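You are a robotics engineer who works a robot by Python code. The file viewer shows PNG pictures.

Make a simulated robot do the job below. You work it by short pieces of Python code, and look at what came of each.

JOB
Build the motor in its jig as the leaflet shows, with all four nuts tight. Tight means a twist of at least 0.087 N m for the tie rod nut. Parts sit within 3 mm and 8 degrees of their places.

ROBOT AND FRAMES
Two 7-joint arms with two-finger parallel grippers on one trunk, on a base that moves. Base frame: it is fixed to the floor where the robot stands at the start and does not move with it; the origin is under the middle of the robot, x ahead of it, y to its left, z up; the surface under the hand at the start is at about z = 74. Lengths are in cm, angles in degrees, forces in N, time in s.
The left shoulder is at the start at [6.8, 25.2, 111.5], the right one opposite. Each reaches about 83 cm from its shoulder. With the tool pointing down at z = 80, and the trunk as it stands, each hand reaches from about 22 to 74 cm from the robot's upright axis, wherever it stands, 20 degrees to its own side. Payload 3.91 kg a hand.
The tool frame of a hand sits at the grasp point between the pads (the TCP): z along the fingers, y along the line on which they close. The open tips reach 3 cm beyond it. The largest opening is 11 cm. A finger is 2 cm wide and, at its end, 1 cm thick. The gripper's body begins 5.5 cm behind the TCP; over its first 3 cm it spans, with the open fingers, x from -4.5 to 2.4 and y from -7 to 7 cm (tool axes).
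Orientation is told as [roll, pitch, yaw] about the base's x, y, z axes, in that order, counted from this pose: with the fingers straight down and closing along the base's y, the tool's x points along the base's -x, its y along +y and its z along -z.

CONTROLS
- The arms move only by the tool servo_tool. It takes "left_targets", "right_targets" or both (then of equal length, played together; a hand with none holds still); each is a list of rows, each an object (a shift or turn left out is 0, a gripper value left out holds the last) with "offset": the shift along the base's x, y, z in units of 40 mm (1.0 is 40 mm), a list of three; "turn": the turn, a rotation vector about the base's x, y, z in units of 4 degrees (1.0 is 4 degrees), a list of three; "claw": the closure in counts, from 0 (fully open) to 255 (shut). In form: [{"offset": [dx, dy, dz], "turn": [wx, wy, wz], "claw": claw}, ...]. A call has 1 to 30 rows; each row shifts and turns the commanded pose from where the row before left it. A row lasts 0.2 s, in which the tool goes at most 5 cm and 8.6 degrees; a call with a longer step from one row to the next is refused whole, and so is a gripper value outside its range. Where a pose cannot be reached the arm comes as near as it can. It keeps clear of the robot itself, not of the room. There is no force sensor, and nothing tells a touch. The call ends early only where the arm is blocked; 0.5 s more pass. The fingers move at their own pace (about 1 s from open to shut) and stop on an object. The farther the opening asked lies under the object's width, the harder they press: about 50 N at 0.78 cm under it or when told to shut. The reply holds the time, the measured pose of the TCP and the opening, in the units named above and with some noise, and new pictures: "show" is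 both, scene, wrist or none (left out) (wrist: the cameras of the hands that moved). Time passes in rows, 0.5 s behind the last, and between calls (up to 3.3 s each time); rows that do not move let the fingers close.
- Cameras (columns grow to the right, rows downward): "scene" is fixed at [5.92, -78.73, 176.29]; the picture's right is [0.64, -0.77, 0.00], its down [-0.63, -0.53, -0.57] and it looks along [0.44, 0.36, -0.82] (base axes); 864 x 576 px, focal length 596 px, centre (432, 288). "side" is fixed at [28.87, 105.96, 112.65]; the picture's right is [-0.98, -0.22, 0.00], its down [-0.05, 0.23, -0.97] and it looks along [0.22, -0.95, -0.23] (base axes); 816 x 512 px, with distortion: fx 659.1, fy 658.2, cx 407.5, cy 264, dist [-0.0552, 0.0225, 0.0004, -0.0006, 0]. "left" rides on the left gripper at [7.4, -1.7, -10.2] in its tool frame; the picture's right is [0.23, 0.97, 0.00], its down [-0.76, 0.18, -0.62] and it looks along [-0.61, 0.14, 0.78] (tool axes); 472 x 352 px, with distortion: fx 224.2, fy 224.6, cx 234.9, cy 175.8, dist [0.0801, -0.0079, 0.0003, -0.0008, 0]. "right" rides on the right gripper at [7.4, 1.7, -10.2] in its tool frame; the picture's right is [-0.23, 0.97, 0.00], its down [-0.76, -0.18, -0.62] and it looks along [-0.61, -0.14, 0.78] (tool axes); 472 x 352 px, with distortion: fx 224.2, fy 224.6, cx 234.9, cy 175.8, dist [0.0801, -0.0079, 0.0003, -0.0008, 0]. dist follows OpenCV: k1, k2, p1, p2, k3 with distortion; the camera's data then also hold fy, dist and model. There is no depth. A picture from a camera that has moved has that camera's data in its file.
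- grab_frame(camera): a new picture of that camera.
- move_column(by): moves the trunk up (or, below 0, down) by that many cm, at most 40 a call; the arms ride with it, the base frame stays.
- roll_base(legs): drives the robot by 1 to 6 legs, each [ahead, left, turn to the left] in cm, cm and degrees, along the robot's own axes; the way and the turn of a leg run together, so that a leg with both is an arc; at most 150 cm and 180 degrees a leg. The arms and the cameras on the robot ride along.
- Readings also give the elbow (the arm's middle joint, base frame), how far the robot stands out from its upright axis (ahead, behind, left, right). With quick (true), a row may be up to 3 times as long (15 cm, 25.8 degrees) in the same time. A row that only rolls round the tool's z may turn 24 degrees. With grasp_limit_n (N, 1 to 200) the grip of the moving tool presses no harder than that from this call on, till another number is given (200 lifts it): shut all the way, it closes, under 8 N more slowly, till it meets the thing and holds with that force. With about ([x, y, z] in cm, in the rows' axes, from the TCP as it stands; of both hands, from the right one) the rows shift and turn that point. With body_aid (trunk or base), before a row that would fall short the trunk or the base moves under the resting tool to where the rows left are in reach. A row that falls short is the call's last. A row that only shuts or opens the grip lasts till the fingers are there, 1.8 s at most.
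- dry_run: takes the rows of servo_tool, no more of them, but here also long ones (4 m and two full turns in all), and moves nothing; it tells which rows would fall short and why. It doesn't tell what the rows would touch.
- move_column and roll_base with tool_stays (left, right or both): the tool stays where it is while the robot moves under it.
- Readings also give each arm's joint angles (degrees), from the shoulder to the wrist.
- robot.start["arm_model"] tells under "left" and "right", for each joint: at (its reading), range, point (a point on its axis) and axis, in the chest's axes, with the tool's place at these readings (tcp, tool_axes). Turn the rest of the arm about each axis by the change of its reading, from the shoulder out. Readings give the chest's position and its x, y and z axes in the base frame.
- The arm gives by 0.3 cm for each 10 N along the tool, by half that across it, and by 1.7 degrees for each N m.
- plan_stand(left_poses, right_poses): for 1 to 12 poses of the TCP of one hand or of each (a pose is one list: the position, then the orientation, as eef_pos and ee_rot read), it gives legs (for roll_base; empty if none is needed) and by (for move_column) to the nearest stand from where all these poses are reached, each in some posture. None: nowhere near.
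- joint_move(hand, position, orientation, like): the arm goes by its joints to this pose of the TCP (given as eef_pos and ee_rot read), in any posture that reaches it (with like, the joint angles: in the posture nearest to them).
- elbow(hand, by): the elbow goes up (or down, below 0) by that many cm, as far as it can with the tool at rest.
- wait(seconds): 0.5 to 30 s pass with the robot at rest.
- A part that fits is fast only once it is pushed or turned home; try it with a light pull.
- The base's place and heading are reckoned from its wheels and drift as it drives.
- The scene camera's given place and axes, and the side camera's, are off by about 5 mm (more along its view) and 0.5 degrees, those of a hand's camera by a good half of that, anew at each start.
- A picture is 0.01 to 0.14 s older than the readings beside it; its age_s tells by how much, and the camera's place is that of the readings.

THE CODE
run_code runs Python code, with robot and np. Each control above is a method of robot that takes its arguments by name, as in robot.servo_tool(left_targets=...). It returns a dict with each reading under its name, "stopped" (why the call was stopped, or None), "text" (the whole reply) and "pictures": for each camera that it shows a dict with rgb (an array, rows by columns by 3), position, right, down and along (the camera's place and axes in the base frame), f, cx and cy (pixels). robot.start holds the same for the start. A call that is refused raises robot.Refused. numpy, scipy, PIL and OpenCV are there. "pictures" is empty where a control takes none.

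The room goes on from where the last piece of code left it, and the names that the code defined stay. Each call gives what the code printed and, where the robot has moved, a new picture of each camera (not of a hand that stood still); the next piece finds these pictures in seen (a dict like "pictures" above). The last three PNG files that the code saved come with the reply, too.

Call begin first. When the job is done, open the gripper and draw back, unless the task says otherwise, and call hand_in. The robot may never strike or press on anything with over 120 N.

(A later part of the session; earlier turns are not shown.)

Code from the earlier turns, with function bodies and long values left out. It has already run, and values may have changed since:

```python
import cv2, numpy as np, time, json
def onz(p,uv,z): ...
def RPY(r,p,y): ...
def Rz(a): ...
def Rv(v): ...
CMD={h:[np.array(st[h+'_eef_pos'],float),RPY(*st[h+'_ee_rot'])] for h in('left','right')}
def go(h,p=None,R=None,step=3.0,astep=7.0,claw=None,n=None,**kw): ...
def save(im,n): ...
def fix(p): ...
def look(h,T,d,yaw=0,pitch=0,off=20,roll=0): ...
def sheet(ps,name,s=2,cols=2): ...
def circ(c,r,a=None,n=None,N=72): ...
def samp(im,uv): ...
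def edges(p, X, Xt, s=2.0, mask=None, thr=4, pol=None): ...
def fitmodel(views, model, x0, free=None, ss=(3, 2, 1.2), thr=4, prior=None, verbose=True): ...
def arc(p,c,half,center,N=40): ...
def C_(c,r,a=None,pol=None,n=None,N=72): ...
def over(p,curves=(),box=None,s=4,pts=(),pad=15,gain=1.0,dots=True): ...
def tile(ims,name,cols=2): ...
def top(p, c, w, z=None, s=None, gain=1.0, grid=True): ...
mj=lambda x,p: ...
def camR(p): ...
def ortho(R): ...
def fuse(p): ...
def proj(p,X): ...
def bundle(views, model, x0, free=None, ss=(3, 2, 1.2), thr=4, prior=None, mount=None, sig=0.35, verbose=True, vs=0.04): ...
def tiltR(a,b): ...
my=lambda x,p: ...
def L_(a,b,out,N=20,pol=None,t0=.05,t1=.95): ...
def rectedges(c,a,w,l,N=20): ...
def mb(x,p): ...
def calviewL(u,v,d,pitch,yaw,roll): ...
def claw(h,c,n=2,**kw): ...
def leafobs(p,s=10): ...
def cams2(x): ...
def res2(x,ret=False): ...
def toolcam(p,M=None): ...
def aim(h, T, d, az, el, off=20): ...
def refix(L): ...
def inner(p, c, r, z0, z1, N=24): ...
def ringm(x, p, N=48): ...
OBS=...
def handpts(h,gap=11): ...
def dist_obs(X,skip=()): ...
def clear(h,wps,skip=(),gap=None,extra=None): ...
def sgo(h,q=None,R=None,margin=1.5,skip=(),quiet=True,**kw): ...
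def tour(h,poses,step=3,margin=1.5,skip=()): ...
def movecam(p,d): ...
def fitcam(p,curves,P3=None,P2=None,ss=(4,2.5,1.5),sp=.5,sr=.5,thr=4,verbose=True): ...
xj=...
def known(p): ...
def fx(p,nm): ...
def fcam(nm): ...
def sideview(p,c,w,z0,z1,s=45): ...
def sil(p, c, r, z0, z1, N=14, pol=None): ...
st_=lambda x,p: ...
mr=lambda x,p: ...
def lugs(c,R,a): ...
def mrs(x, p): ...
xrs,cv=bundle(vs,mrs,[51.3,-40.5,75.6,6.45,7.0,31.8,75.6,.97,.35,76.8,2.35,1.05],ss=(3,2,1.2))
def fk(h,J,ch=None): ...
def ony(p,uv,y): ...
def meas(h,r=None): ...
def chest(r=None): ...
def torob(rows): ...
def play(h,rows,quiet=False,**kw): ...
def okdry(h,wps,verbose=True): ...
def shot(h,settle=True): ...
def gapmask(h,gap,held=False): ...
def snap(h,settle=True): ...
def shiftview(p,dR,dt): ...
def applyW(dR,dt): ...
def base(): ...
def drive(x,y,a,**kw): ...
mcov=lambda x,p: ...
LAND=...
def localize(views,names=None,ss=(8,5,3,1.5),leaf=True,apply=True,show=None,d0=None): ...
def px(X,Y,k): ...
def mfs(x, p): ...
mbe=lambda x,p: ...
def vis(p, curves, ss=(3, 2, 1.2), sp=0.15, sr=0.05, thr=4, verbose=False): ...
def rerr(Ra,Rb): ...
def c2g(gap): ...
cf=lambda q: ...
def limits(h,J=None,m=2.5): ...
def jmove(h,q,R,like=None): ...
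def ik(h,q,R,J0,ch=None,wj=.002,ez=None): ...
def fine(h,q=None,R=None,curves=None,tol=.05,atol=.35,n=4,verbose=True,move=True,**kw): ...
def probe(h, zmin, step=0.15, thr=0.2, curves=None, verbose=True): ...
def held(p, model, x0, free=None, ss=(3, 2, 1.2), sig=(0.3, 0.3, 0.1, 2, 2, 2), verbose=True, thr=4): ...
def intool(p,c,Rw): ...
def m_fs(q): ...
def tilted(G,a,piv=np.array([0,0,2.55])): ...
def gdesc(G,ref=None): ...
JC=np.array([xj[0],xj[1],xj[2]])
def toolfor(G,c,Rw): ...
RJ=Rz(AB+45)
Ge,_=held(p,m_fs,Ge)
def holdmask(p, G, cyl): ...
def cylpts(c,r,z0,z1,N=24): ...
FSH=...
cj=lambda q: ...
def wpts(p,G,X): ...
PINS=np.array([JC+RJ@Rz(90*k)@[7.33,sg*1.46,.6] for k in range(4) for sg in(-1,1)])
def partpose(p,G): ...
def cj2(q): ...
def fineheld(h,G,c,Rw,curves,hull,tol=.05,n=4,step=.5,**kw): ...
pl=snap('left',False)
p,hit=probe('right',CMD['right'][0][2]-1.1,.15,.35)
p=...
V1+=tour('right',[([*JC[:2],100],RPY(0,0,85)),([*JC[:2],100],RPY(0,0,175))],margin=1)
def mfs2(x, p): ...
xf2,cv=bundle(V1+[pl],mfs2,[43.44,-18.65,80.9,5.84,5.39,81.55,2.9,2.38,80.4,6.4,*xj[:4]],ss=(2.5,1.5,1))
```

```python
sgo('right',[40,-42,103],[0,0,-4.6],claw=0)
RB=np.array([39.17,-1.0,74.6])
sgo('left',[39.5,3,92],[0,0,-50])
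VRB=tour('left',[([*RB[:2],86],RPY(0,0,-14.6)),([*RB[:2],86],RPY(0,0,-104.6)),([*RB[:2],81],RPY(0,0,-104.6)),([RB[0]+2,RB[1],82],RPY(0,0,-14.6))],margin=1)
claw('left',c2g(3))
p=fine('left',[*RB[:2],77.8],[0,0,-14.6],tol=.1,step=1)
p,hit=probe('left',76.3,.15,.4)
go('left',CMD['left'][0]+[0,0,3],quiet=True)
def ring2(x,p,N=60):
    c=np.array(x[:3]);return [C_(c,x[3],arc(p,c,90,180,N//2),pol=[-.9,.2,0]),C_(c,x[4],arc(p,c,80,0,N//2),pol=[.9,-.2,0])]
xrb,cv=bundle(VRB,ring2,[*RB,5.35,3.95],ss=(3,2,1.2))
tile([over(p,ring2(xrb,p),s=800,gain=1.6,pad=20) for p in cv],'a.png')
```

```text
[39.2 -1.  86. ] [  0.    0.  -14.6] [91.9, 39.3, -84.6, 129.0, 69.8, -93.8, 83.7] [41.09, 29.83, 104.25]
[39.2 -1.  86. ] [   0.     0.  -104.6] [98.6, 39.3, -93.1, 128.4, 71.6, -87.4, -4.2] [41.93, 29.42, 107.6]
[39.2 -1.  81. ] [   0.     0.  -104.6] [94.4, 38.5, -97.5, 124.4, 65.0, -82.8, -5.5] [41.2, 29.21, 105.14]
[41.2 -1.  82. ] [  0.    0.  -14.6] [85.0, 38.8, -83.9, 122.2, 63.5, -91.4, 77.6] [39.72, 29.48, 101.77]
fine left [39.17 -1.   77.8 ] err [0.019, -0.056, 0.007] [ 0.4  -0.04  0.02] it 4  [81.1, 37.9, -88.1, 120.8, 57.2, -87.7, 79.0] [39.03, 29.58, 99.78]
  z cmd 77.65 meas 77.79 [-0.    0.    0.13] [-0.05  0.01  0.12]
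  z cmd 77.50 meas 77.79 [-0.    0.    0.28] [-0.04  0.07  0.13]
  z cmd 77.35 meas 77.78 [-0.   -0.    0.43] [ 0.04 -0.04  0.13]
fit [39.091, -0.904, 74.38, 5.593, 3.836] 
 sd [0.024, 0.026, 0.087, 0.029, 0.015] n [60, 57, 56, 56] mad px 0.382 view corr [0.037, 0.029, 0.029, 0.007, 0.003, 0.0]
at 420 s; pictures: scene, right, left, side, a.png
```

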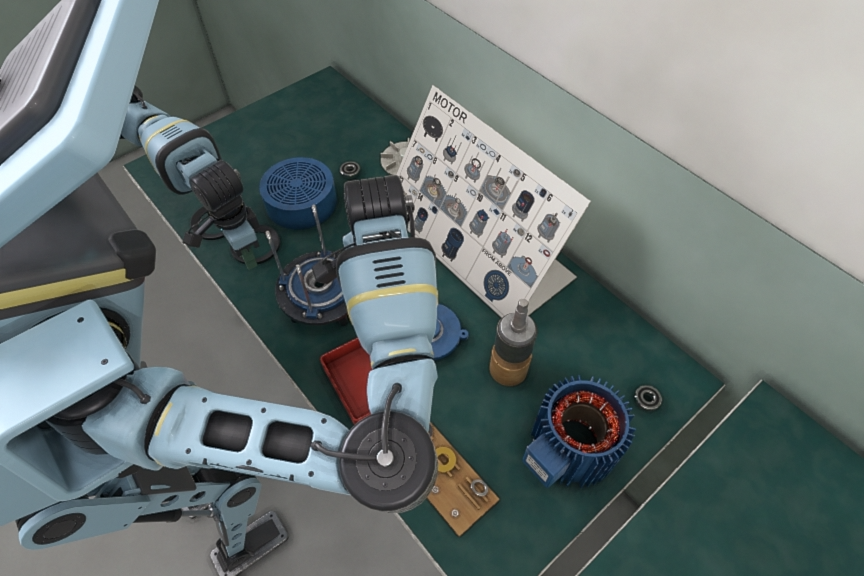

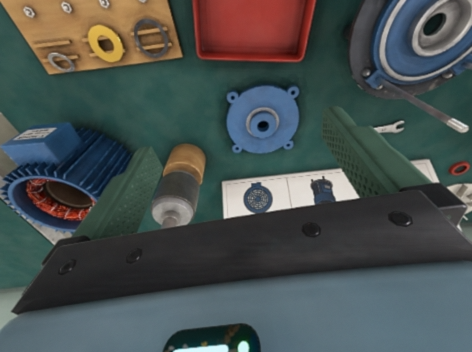

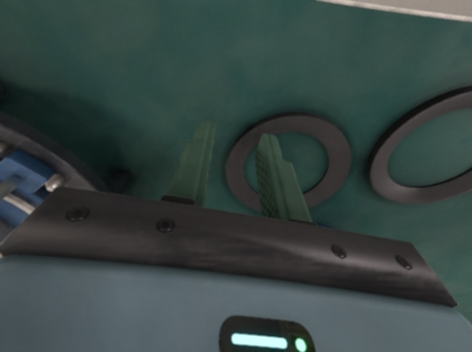

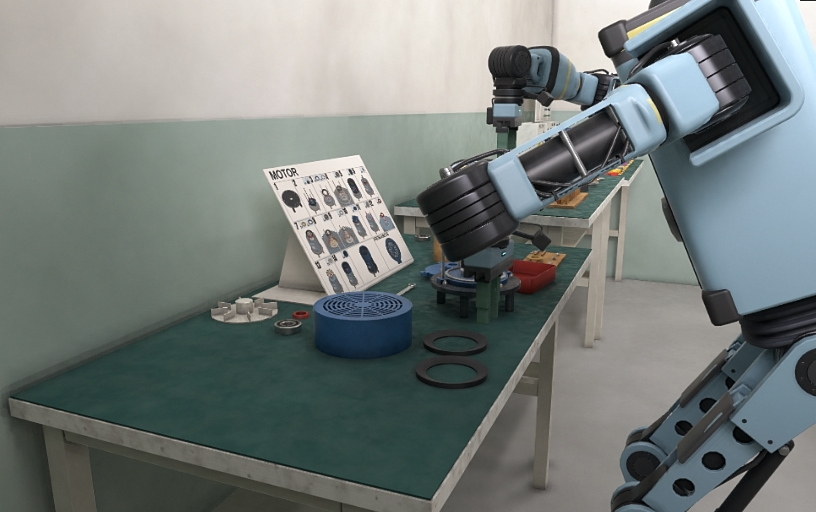

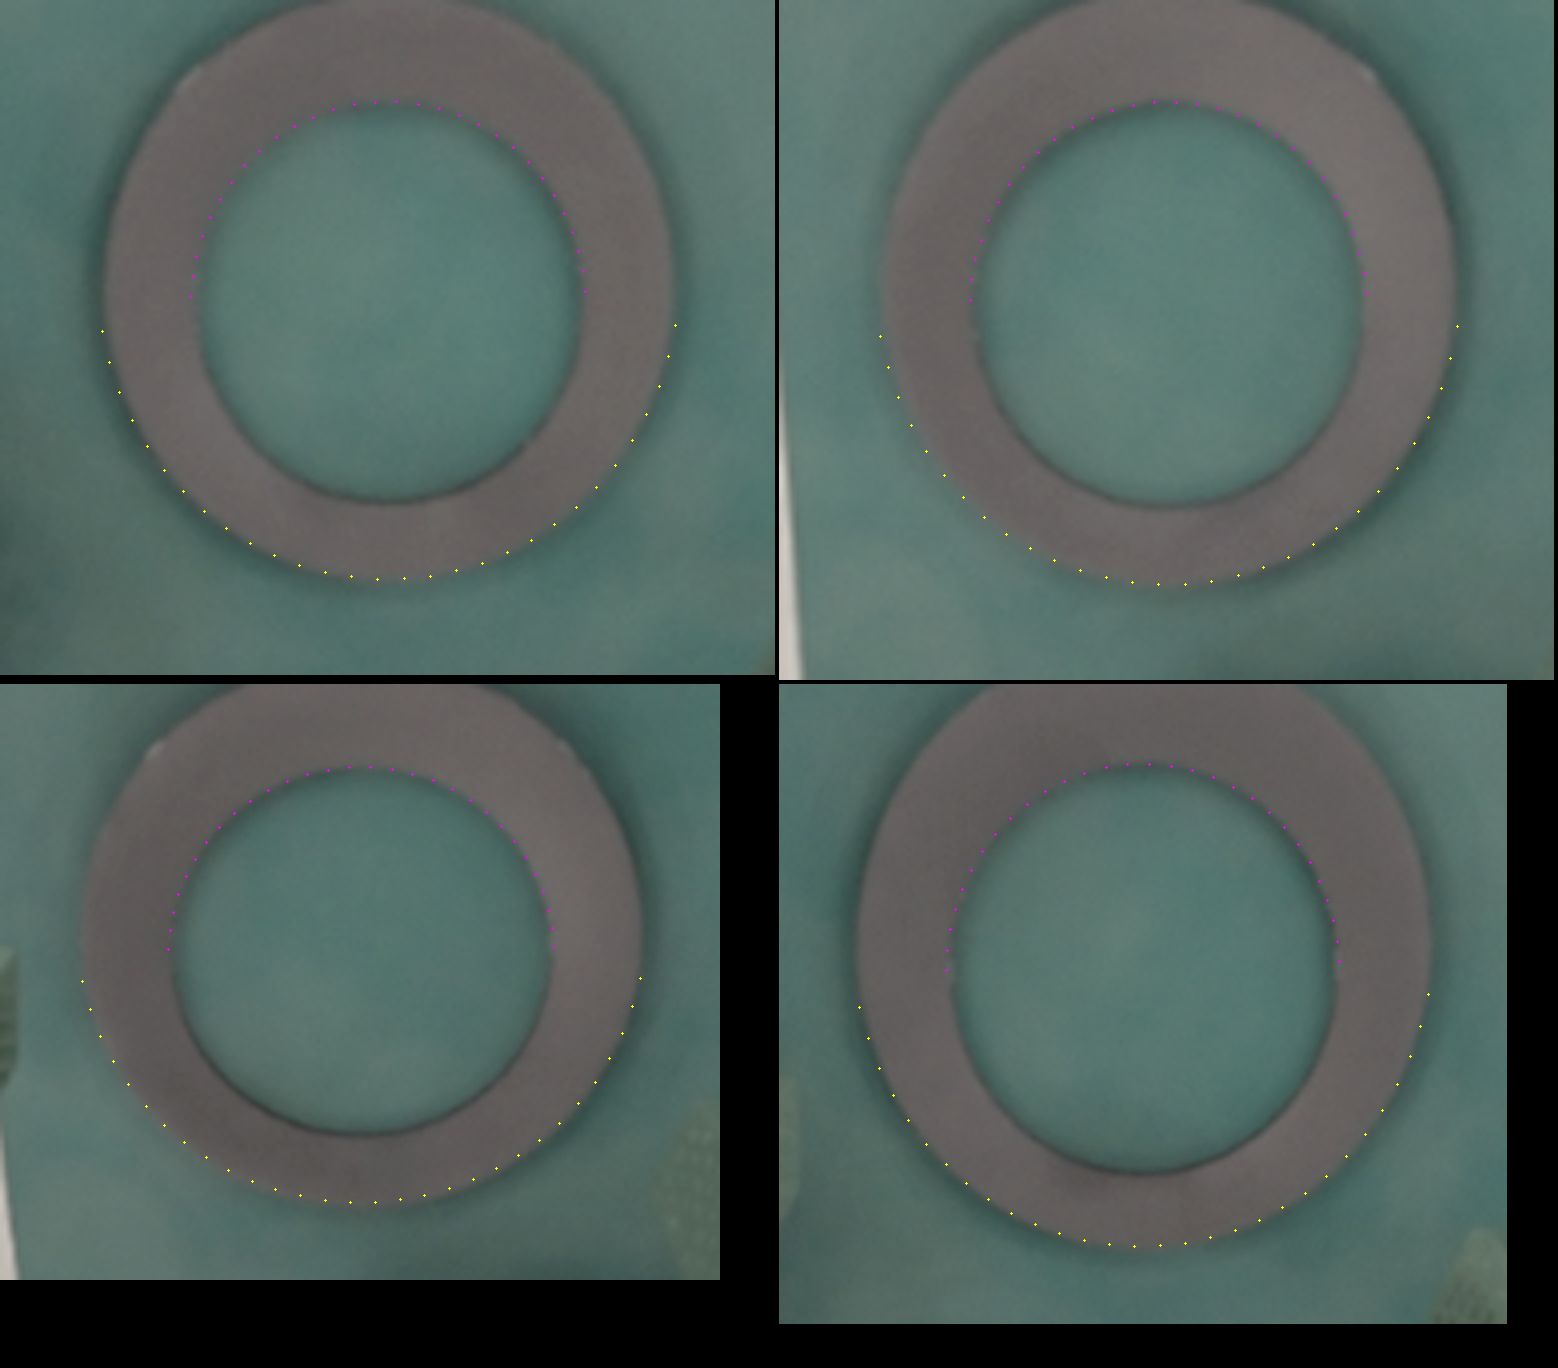

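```python
pn=snap('left')
print(p['T'],pn['T'],p['gap'])
tile([over(p,[circ(xrb[:3],5.4)],box=(0,0,472,260),s=3,gain=1.5),over(pn,[circ(xrb[:3],5.4)],box=(0,0,472,260),s=3,gain=1.5)],'a.png',1)
d_=fcam('side');save(over(d_,box=(400,240,560,400),s=6,gain=1.4),'b.png')
print(onz(pn,(289,160),74.6),onz(d_,(455,341),74.6))
```

```text
[39.18 -1.04 77.78] [39.16 -1.06 80.31] 3.04
[42.76  3.52 74.6 ] [43.75  3.61 74.6 ]
at 421 s; pictures: scene, side, a.png, b.png
```

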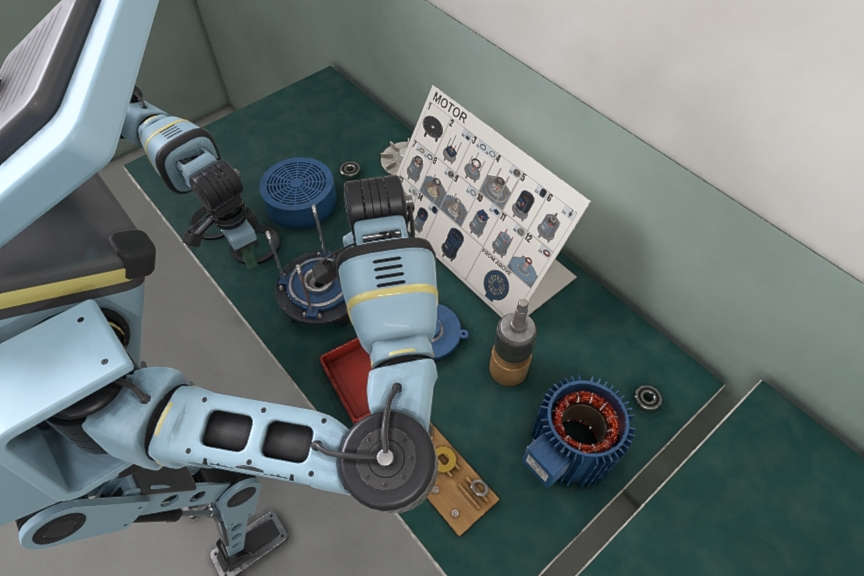

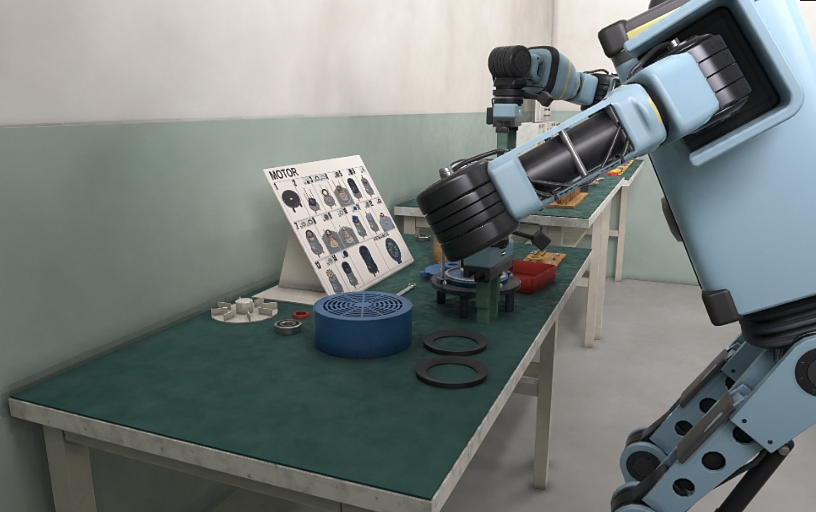

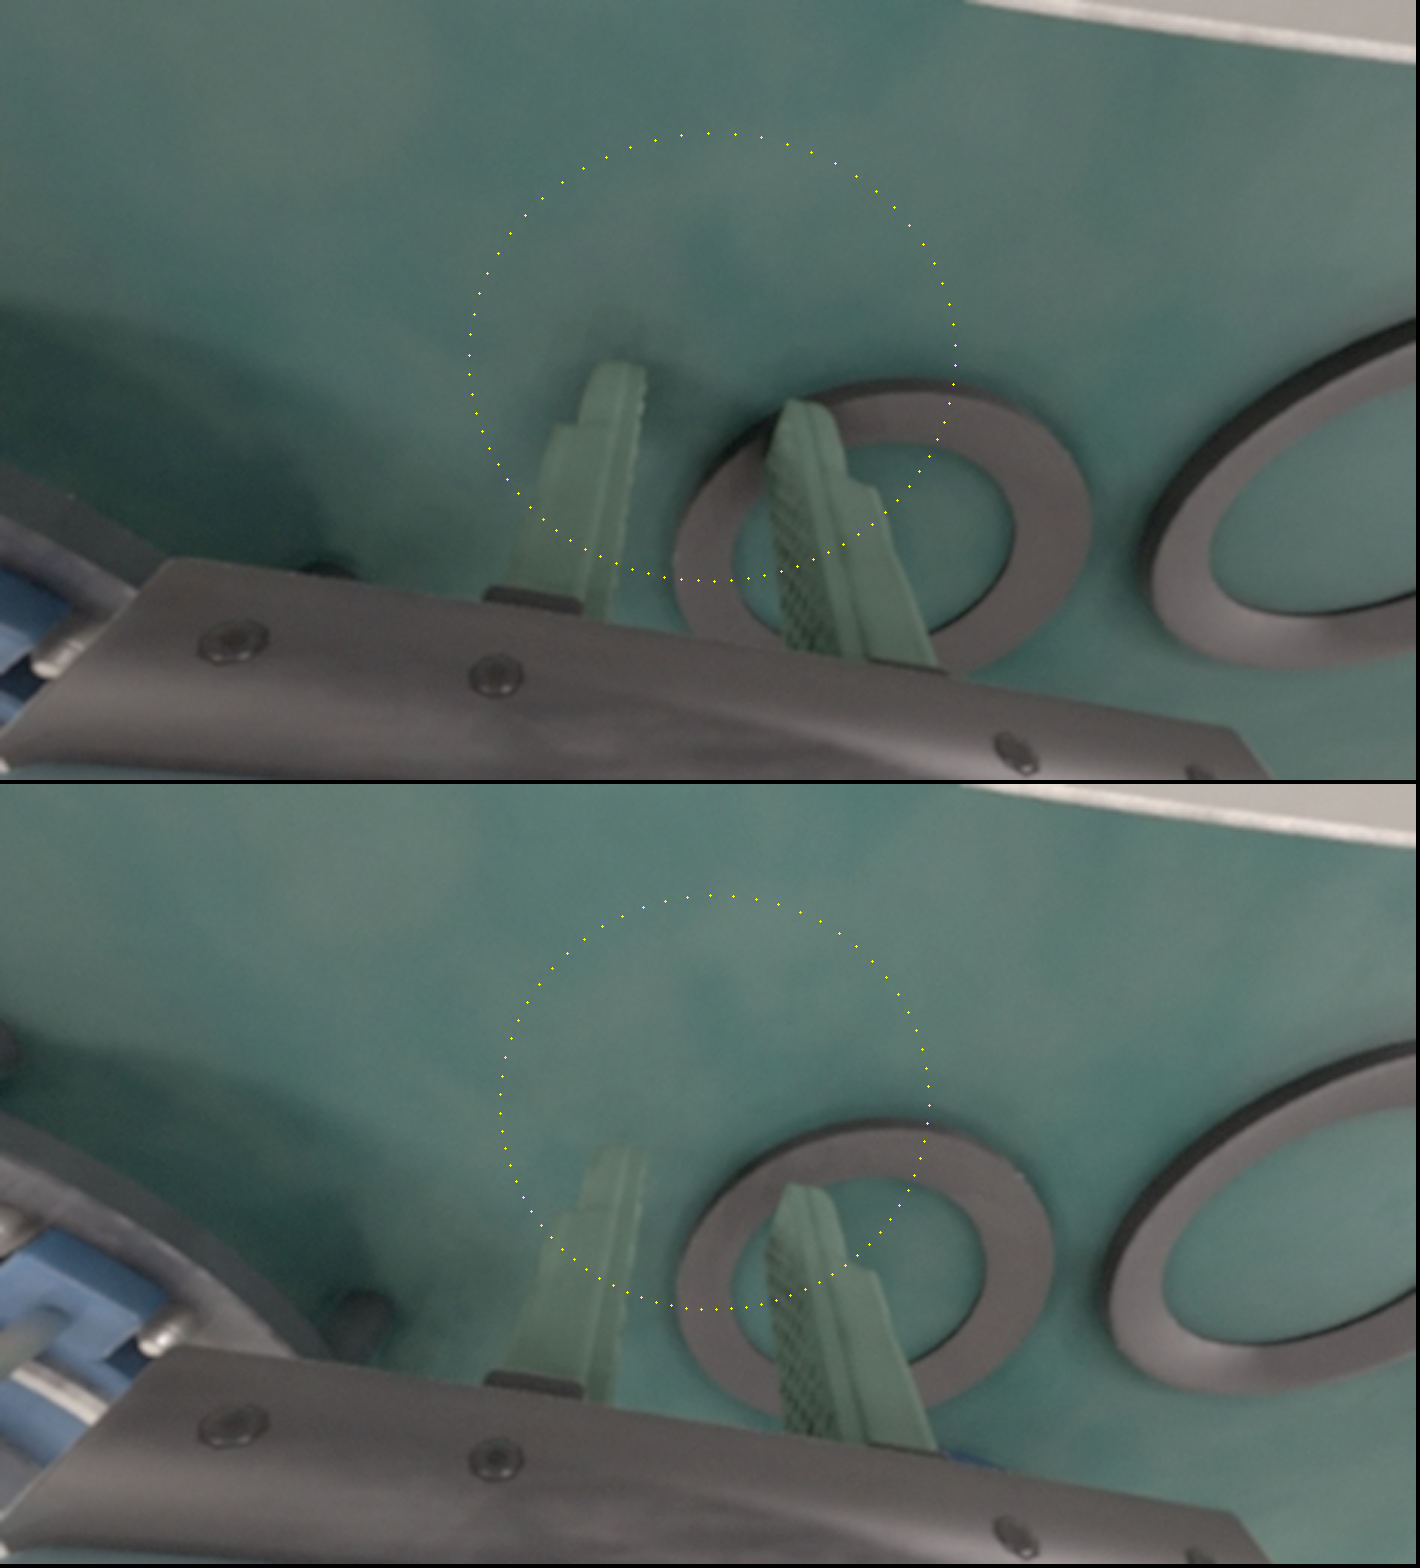

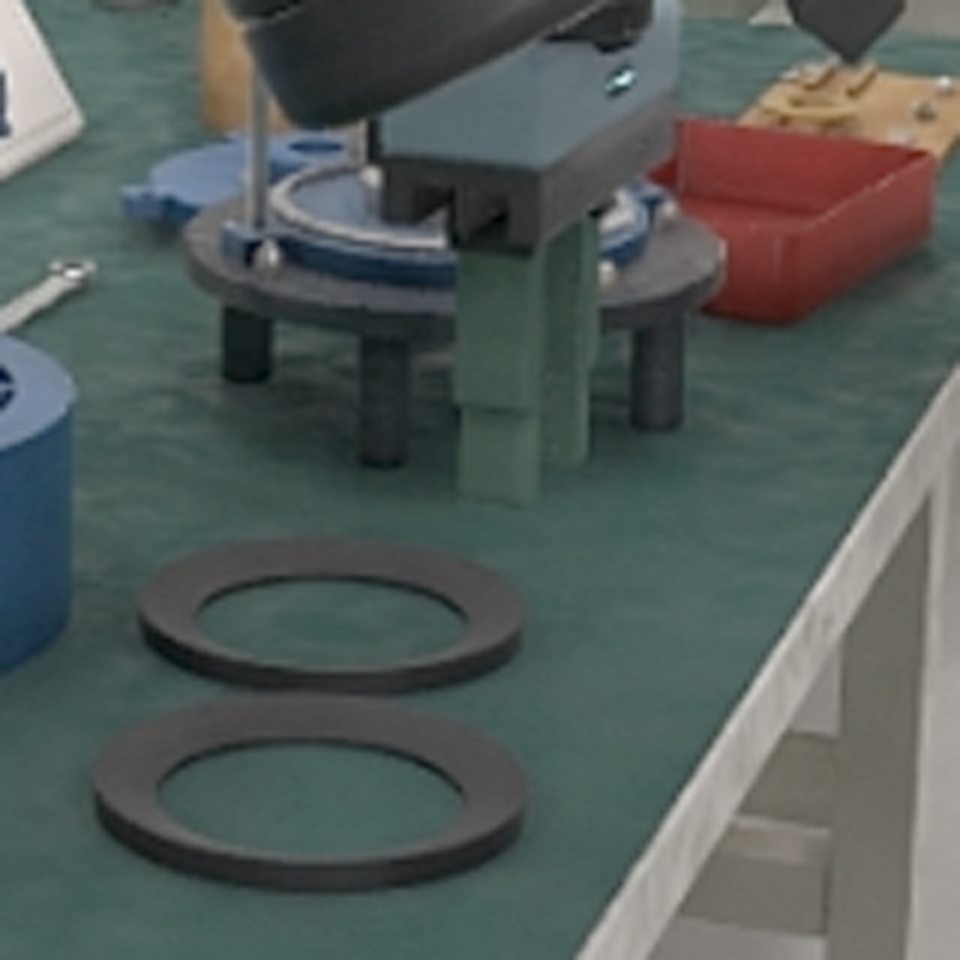

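```python
def ring3(x,p,N=60):
    c=np.array(x[:3]);return [C_(c,x[3],N=72,pol=[-.9,-.1,-.3]),C_(c,x[4],N=60,pol=[.9,.1,.3])]
x1,cv=bundle(VRB,ring3,[39.1,-.9,74.75,5.45,3.8],free=[0,1,3,4],ss=(3,2,1.2))
x1b,cv=bundle(VRB,ring3,x1,ss=(2,1.2))
sgo('left',[41,1,86],[0,0,-14.6],margin=1)
VRB2=tour('left',[([45,3.6,84],RPY(0,0,-14.6)),([43.7,2,84],RPY(0,0,-104.6))],margin=1)
x2_,cv2_=bundle(VRB2,ring3,[43.6,3.6,74.75,*x1[3:]],free=[0,1,3,4],ss=(6,3,2,1.2))
tile([over(p,ring3(x2_,p),s=800,gain=1.6,pad=10) for p in cv2_],'a.png')
q=cv2_[0];rr_=np.arange(3,6.4,.1)
for a in(75,255,-15): print(a,[(round(r,1),samp(q['rgb'].astype(np.float32),proj(q,[x2_[:3]+Rz(a+k)@[r,0,0] for k in range(-8,9)])[None]).mean((0,1)).round().astype(int).tolist()) for r in list(np.arange(3.5,4.15,.1))+list(np.arange(5.1,5.75,.1))])
```

```text
fit [39.097, -0.896, 74.75, 5.4, 3.655] 
 sd [0.021, 0.021, 0.006, 0.008] n [109, 104, 84, 101] mad px 0.267 view corr [0.034, 0.032, 0.054, 0.006, 0.006, 0.0]
fit [39.087, -0.885, 74.819, 5.382, 3.626] 
 sd [0.024, 0.025, 0.075, 0.02, 0.015] n [108, 101, 92, 100] mad px 0.268 view corr [0.041, 0.027, 0.046, 0.006, 0.008, 0.0]
[45.   3.6 84. ] [  0.    0.  -14.6] [87.3, 46.6, -81.0, 120.4, 68.1, -89.3, 68.2] [38.27, 33.62, 104.52]
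[43.7  2.  84. ] [   0.     0.  -104.6] [94.7, 44.5, -90.5, 121.5, 70.1, -85.1, -16.3] [40.17, 32.08, 106.51]
fit [43.786, 3.355, 74.75, 5.395, 3.668] 
 sd [0.029, 0.029, 0.008, 0.009] n [101, 100] mad px 0.282 view corr [0.007, 0.042, 0.001, 0.009, 0.0, 0.0]
75 [(np.float64(3.5), [40, 56, 52]), (np.float64(3.6), [40, 50, 46]), (np.float64(3.7), [52, 54, 51]), (np.float64(3.8), [64, 61, 59]), (np.float64(3.9), [66, 62, 61]), (np.float64(4.0), [67, 62, 61]), (np.float64(4.1), [67, 62, 61]), (np.float64(5.1), [64, 60, 59]), (np.float64(5.2), [64, 60, 59]), (np.float64(5.3), [60, 59, 58]), (np.float64(5.4), [47, 53, 51]), (np.float64(5.5), [33, 46, 43]), (np.float64(5.6), [31, 50, 46]), (np.float64(5.7), [33, 54, 50])]
255 [(np.float64(3.5), [39, 61, 56]), (np.float64(3.6), [39, 57, 52]), (np.float64(3.7), [44, 53, 50]), (np.float64(3.8), [54, 55, 54]), (np.float64(3.9), [58, 55, 54]), (np.float64(4.0), [59, 55, 55]), (np.float64(4.1), [59, 56, 55]), (np.float64(5.1), [64, 59, 59]), (np.float64(5.2), [65, 61, 60]), (np.float64(5.3), [62, 61, 59]), (np.float64(5.4), [51, 56, 53]), (np.float64(5.5), [41, 53, 49]), (np.float64(5.6), [39, 56, 51]), (np.float64(5.7), [41, 60, 54])]
-15 [(np.float64(3.5), [34, 39, 37]), (np.float64(3.6), [47, 47, 46]), (np.float64(3.7), [56, 53, 53]), (np.float64(3.8), [57, 54, 54]), (np.float64(3.9), [58, 54, 54]), (np.float64(4.0), [58, 55, 54]), (np.float64(4.1), [58, 55, 54]), (np.float64(5.1), [57, 54, 53]), (np.float64(5.2), [56, 54, 54]), (np.float64(5.3), [52, 53, 51]), (np.float64(5.4), [44, 48, 46]), (np.float64(5.5), [35, 43, 41]), (np.float64(5.6), [31, 42, 40]), (np.float64(5.7), [30, 44, 41])]
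at 426 s; pictures: scene, left, side, a.png
```

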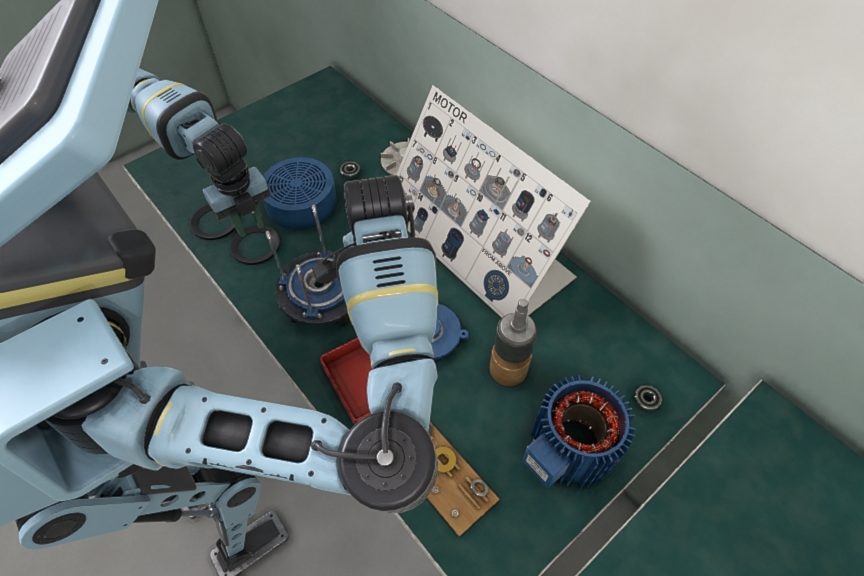

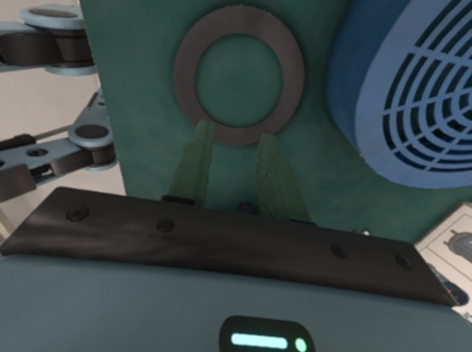

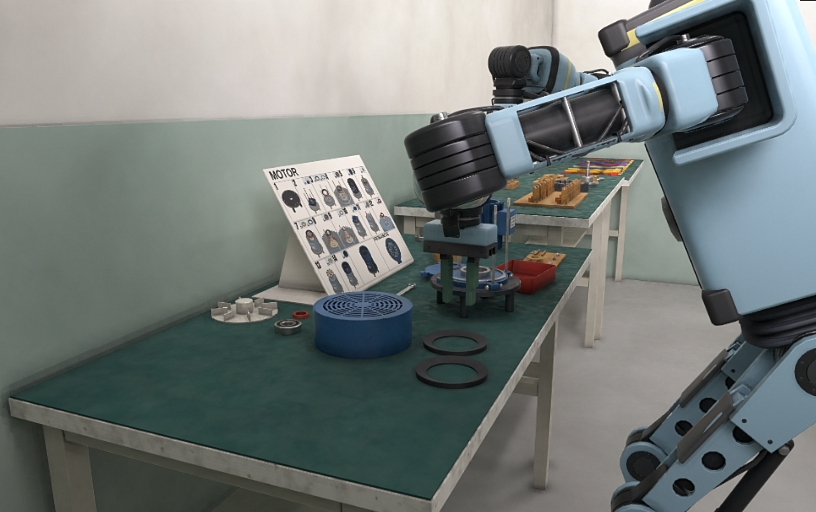

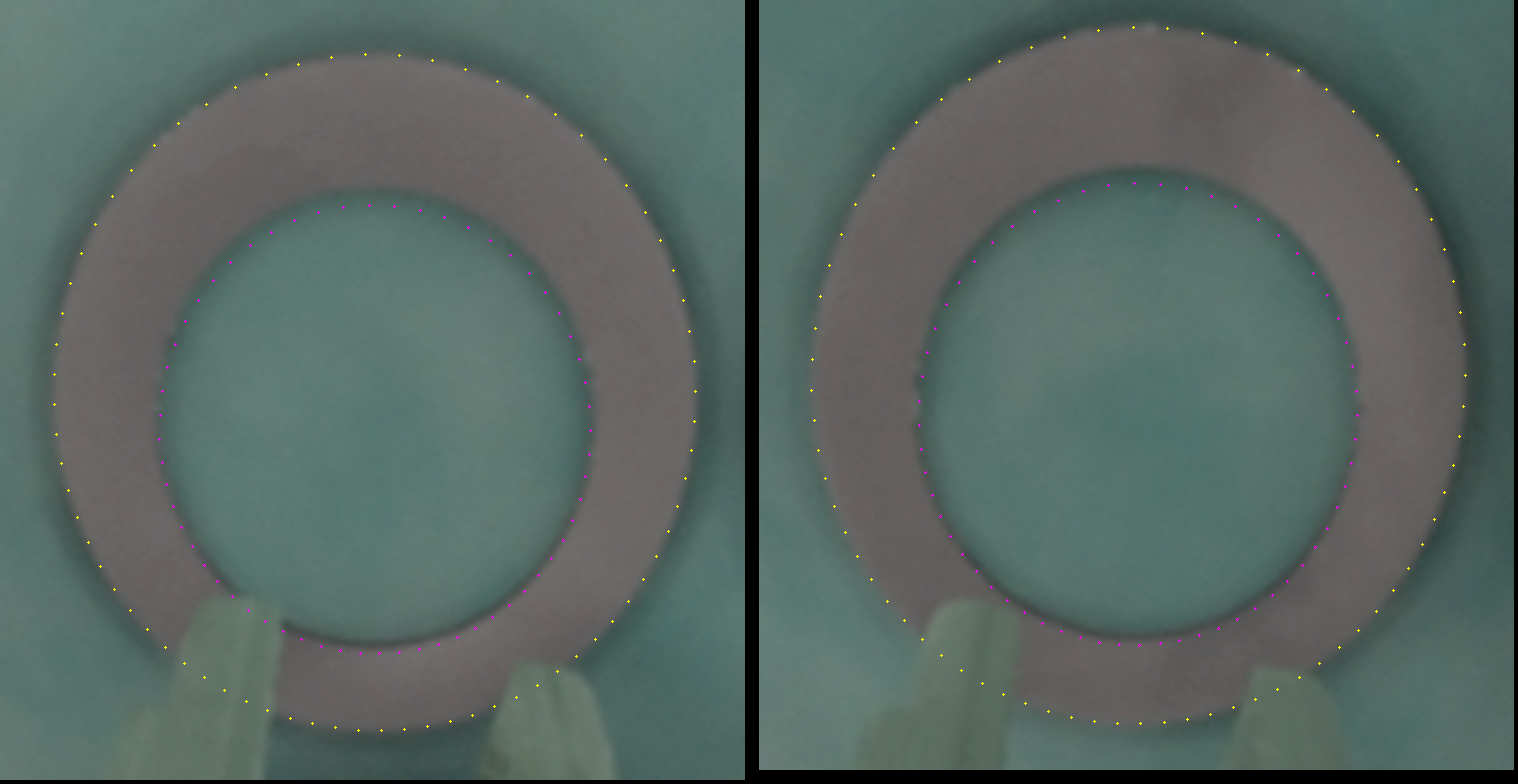

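```python
def ring4(x,p):
    return [C_(x[:3],x[3],N=72,pol=[-.9,-.1,-.3]),C_([x[0],x[1],x[5]],x[4],N=60,pol=[.9,.1,.3])]
xa,cv=bundle(VRB,ring4,[*x1,74.3],free=[0,1,3,4,5],ss=(3,2,1.2))
xr,cv=bundle(VRB2,ring4,[*x2_[:2],*xa[2:]],free=[0,1],ss=(3,2,1.2))
cr=lambda q:ring4(xr,q)
RL=RPY(0,0,-104.6)
p=fine('left',[*xr[:2],78.6],RL,cr,tol=.08,step=1)
assert p['mad']<.5 and p['n']>60
go('left',[*xr[:2],77.5],quiet=True)
p,hit=probe('left',76.3,.12,.35)
save(over(p,cr(p),box=(100,40,380,240),s=4,gain=1.5),'a.png')
```

```text
fit [39.098, -0.898, 74.75, 5.401, 3.834, 74.244] 
 sd [0.021, 0.021, 0.006, 0.005, 0.013] n [130, 127, 122, 125] mad px 0.171 view corr [0.033, 0.033, 0.051, 0.006, 0.004, 0.0]
fit [43.789, 3.345, 74.75, 5.401, 3.834, 74.244] 
 sd [0.029, 0.029] n [121, 120] mad px 0.174 view corr [0.014, 0.036, 0.003, 0.008, 0.003, 0.0]
fine left [43.79  3.35 78.6 ] err [0.0, -0.064, 0.022] [-0.01  0.25  0.04] it 2 mad 0.22 n 94 [90.5, 45.2, -94.3, 117.4, 64.5, -79.2, -18.9] [39.22, 32.6, 104.34]
  z cmd 77.38 meas 77.43 [0.16 0.14 0.05] [-0.01  0.13 -0.02]
  z cmd 77.26 meas 77.29 [0.1  0.08 0.03] [-0.05  0.17 -0.01]
  z cmd 77.14 meas 77.24 [0.16 0.   0.1 ] [-0.05  0.17 -0.01]
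  z cmd 77.02 meas 77.01 [ 0.1  -0.   -0.01] [0.05 0.15 0.02]
  z cmd 76.90 meas 77.00 [ 0.1 -0.   0.1] [0.04 0.08 0.01]
  z cmd 76.78 meas 77.09 [ 0.05 -0.01  0.31] [-0.01  0.04  0.02]
  z cmd 76.66 meas 77.09 [ 0.05 -0.01  0.43] [-0.02 -0.08  0.07]
at 434 s; pictures: scene, left, side, a.png
```

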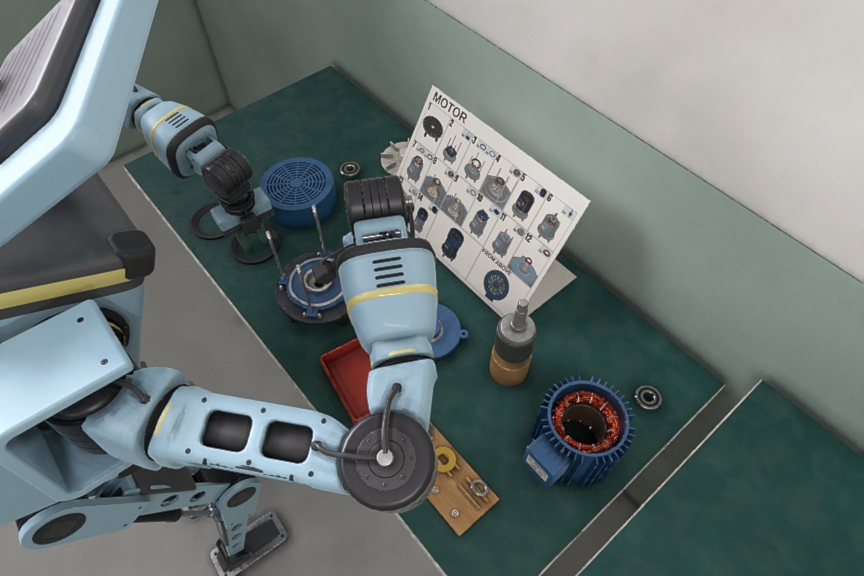

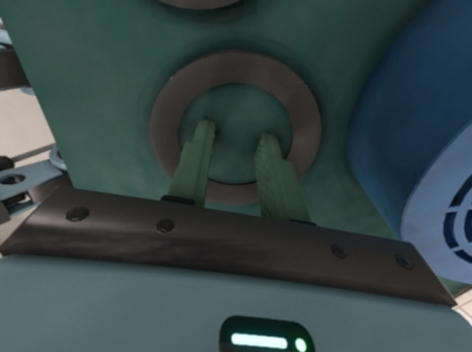

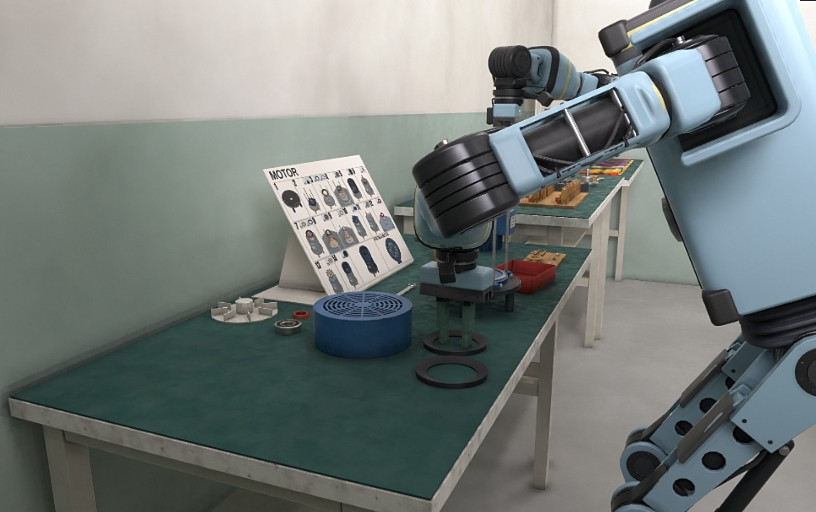

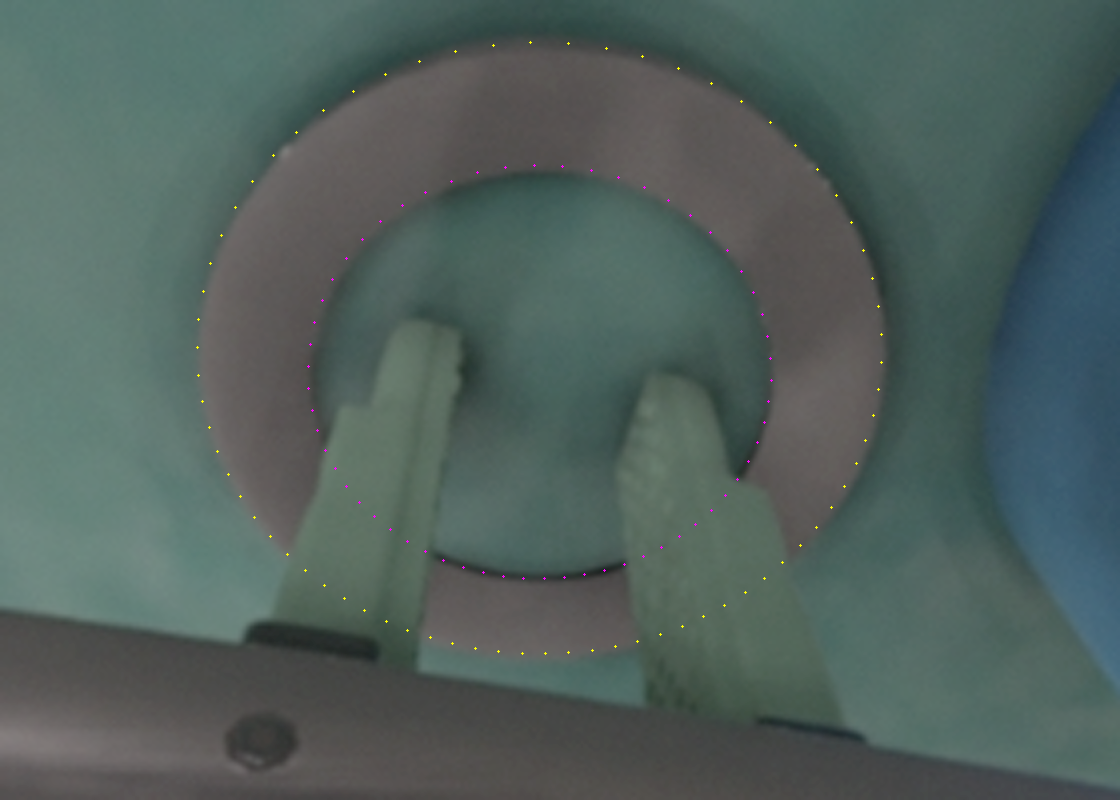

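```python
go('left',CMD['left'][0]+[0,0,.42],quiet=True)
p=vis(snap('left'),cr,verbose=True);print(p['T'])
for g in(5.0,5.5,6.0,6.5):
    print(g,claw('left',c2g(g),2,grasp_limit_n=200))
p=snap('left')
go('left',CMD['left'][0]+[0,0,1.5],step=.4)
p2=snap('left')
tile([over(q,box=(100,20,380,240),s=3,gain=1.5) for q in(p,p2)],'a.png')
```

```text
vis d [-0.091, 0.055, -0.036, -0.006, -0.002, -0.0] n 92 mad 0.25
[43.81  3.4  77.14]
5.0 5.01
5.5 5.38
6.0 5.57
6.5 5.74
left pos [43.7   3.42 78.63] rpy [  -0.1   -0.2 -104.8] gap 5.74 err [-0.09  0.07  0.05] [-0.17  0.04  0.03] J [90.2, 45.4, -93.9, 117.5, 64.3, -79.4, -19.1] t 449.6
at 450 s; pictures: scene, left, side, a.png
```

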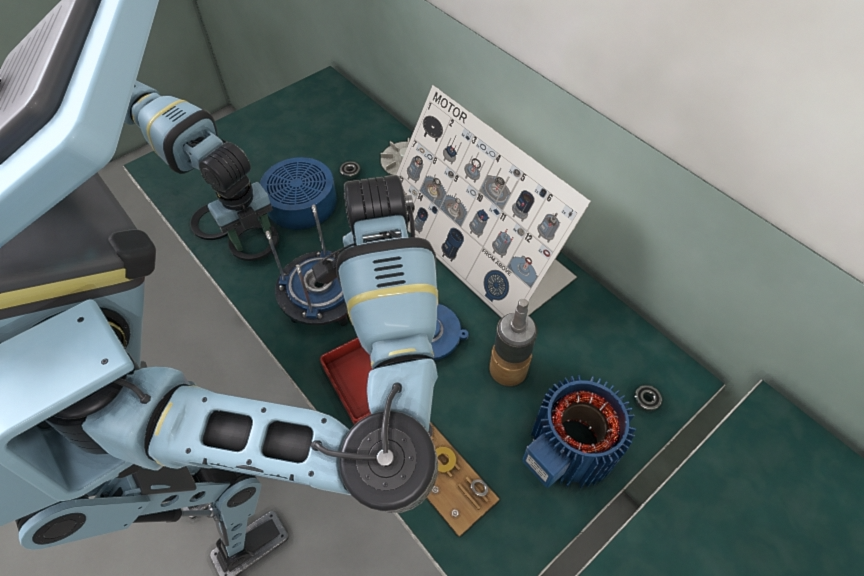

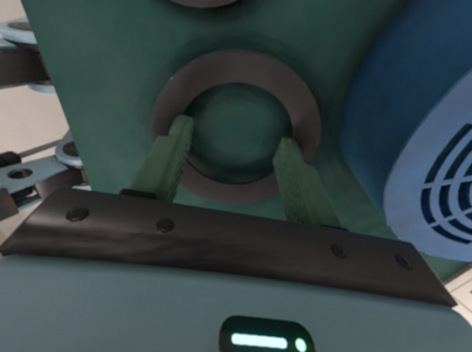

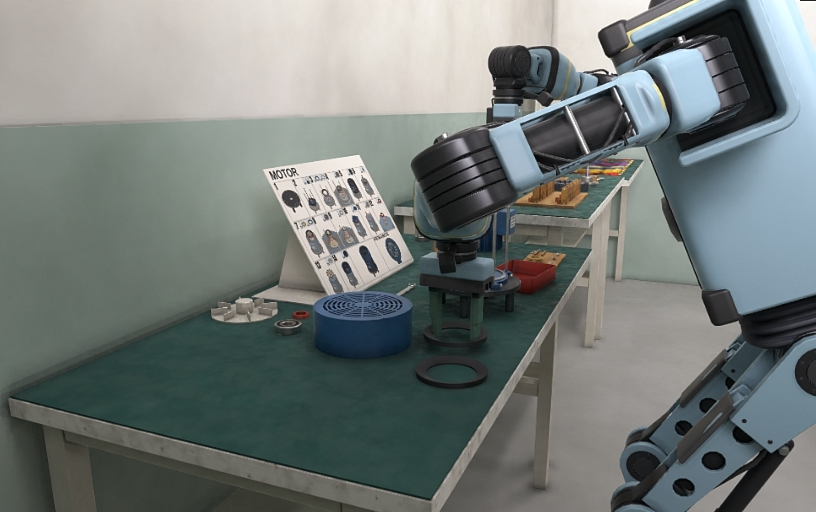

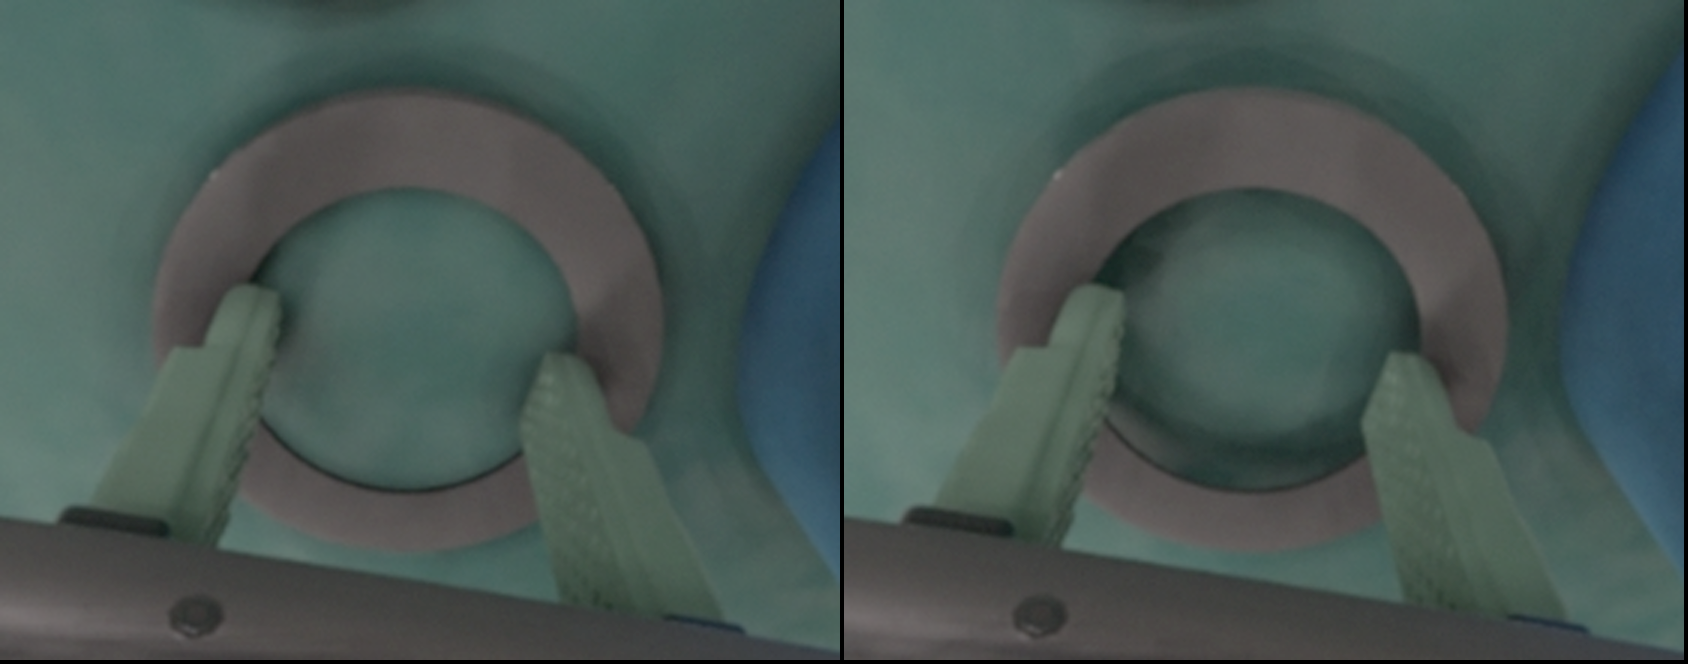

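```python
sgo('left',[39.3,-.5,78.6],RL,step=1,margin=.5)
go('left',[39.3,-.5,77.1],step=.4,quiet=True)
claw('left',c2g(4),1)
go('left',[39.3,-.5,81],step=1,quiet=True)
claw('left',0,1)
va=[snap('left')]
xr,cv=bundle(va,ring4,[39.3,-.5,*xr[2:]],free=[0,1],ss=(5,3,2,1.2))
cr=lambda q:ring4(xr,q)
p=fine('left',[*xr[:2],78.3],RL,cr,tol=.035,step=.7,n=6)
assert p['mad']<.5 and p['n']>60
def tipmarks(p,gap=None):
    g=p['gap'] if gap is None else gap
    return p['T']+np.array([[a,sg*g/2,3.03] for sg in(-1,1) for a in(-.9,0,.9)])@p['R'].T
save(over(p,cr(p),pts=[tipmarks(p)],box=(100,20,380,240),s=5,gain=1.5),'a.png')
```

```text
fit [39.463, -0.554, 74.75, 5.401, 3.834, 74.244] 
 sd [0.041, 0.041] n [118] mad px 0.166 view corr [0.0, 0.0, 0.0, 0.0, 0.0, 0.0]
fine left [39.46 -0.55 78.3 ] err [-0.022, -0.039, 0.017] [-0.06 -0.24  0.02] it 6 mad 0.23 n 119 [88.0, 39.1, -94.9, 121.8, 60.0, -82.9, -8.6] [39.82, 29.74, 102.09]
at 467 s; pictures: scene, left, side, a.png
```

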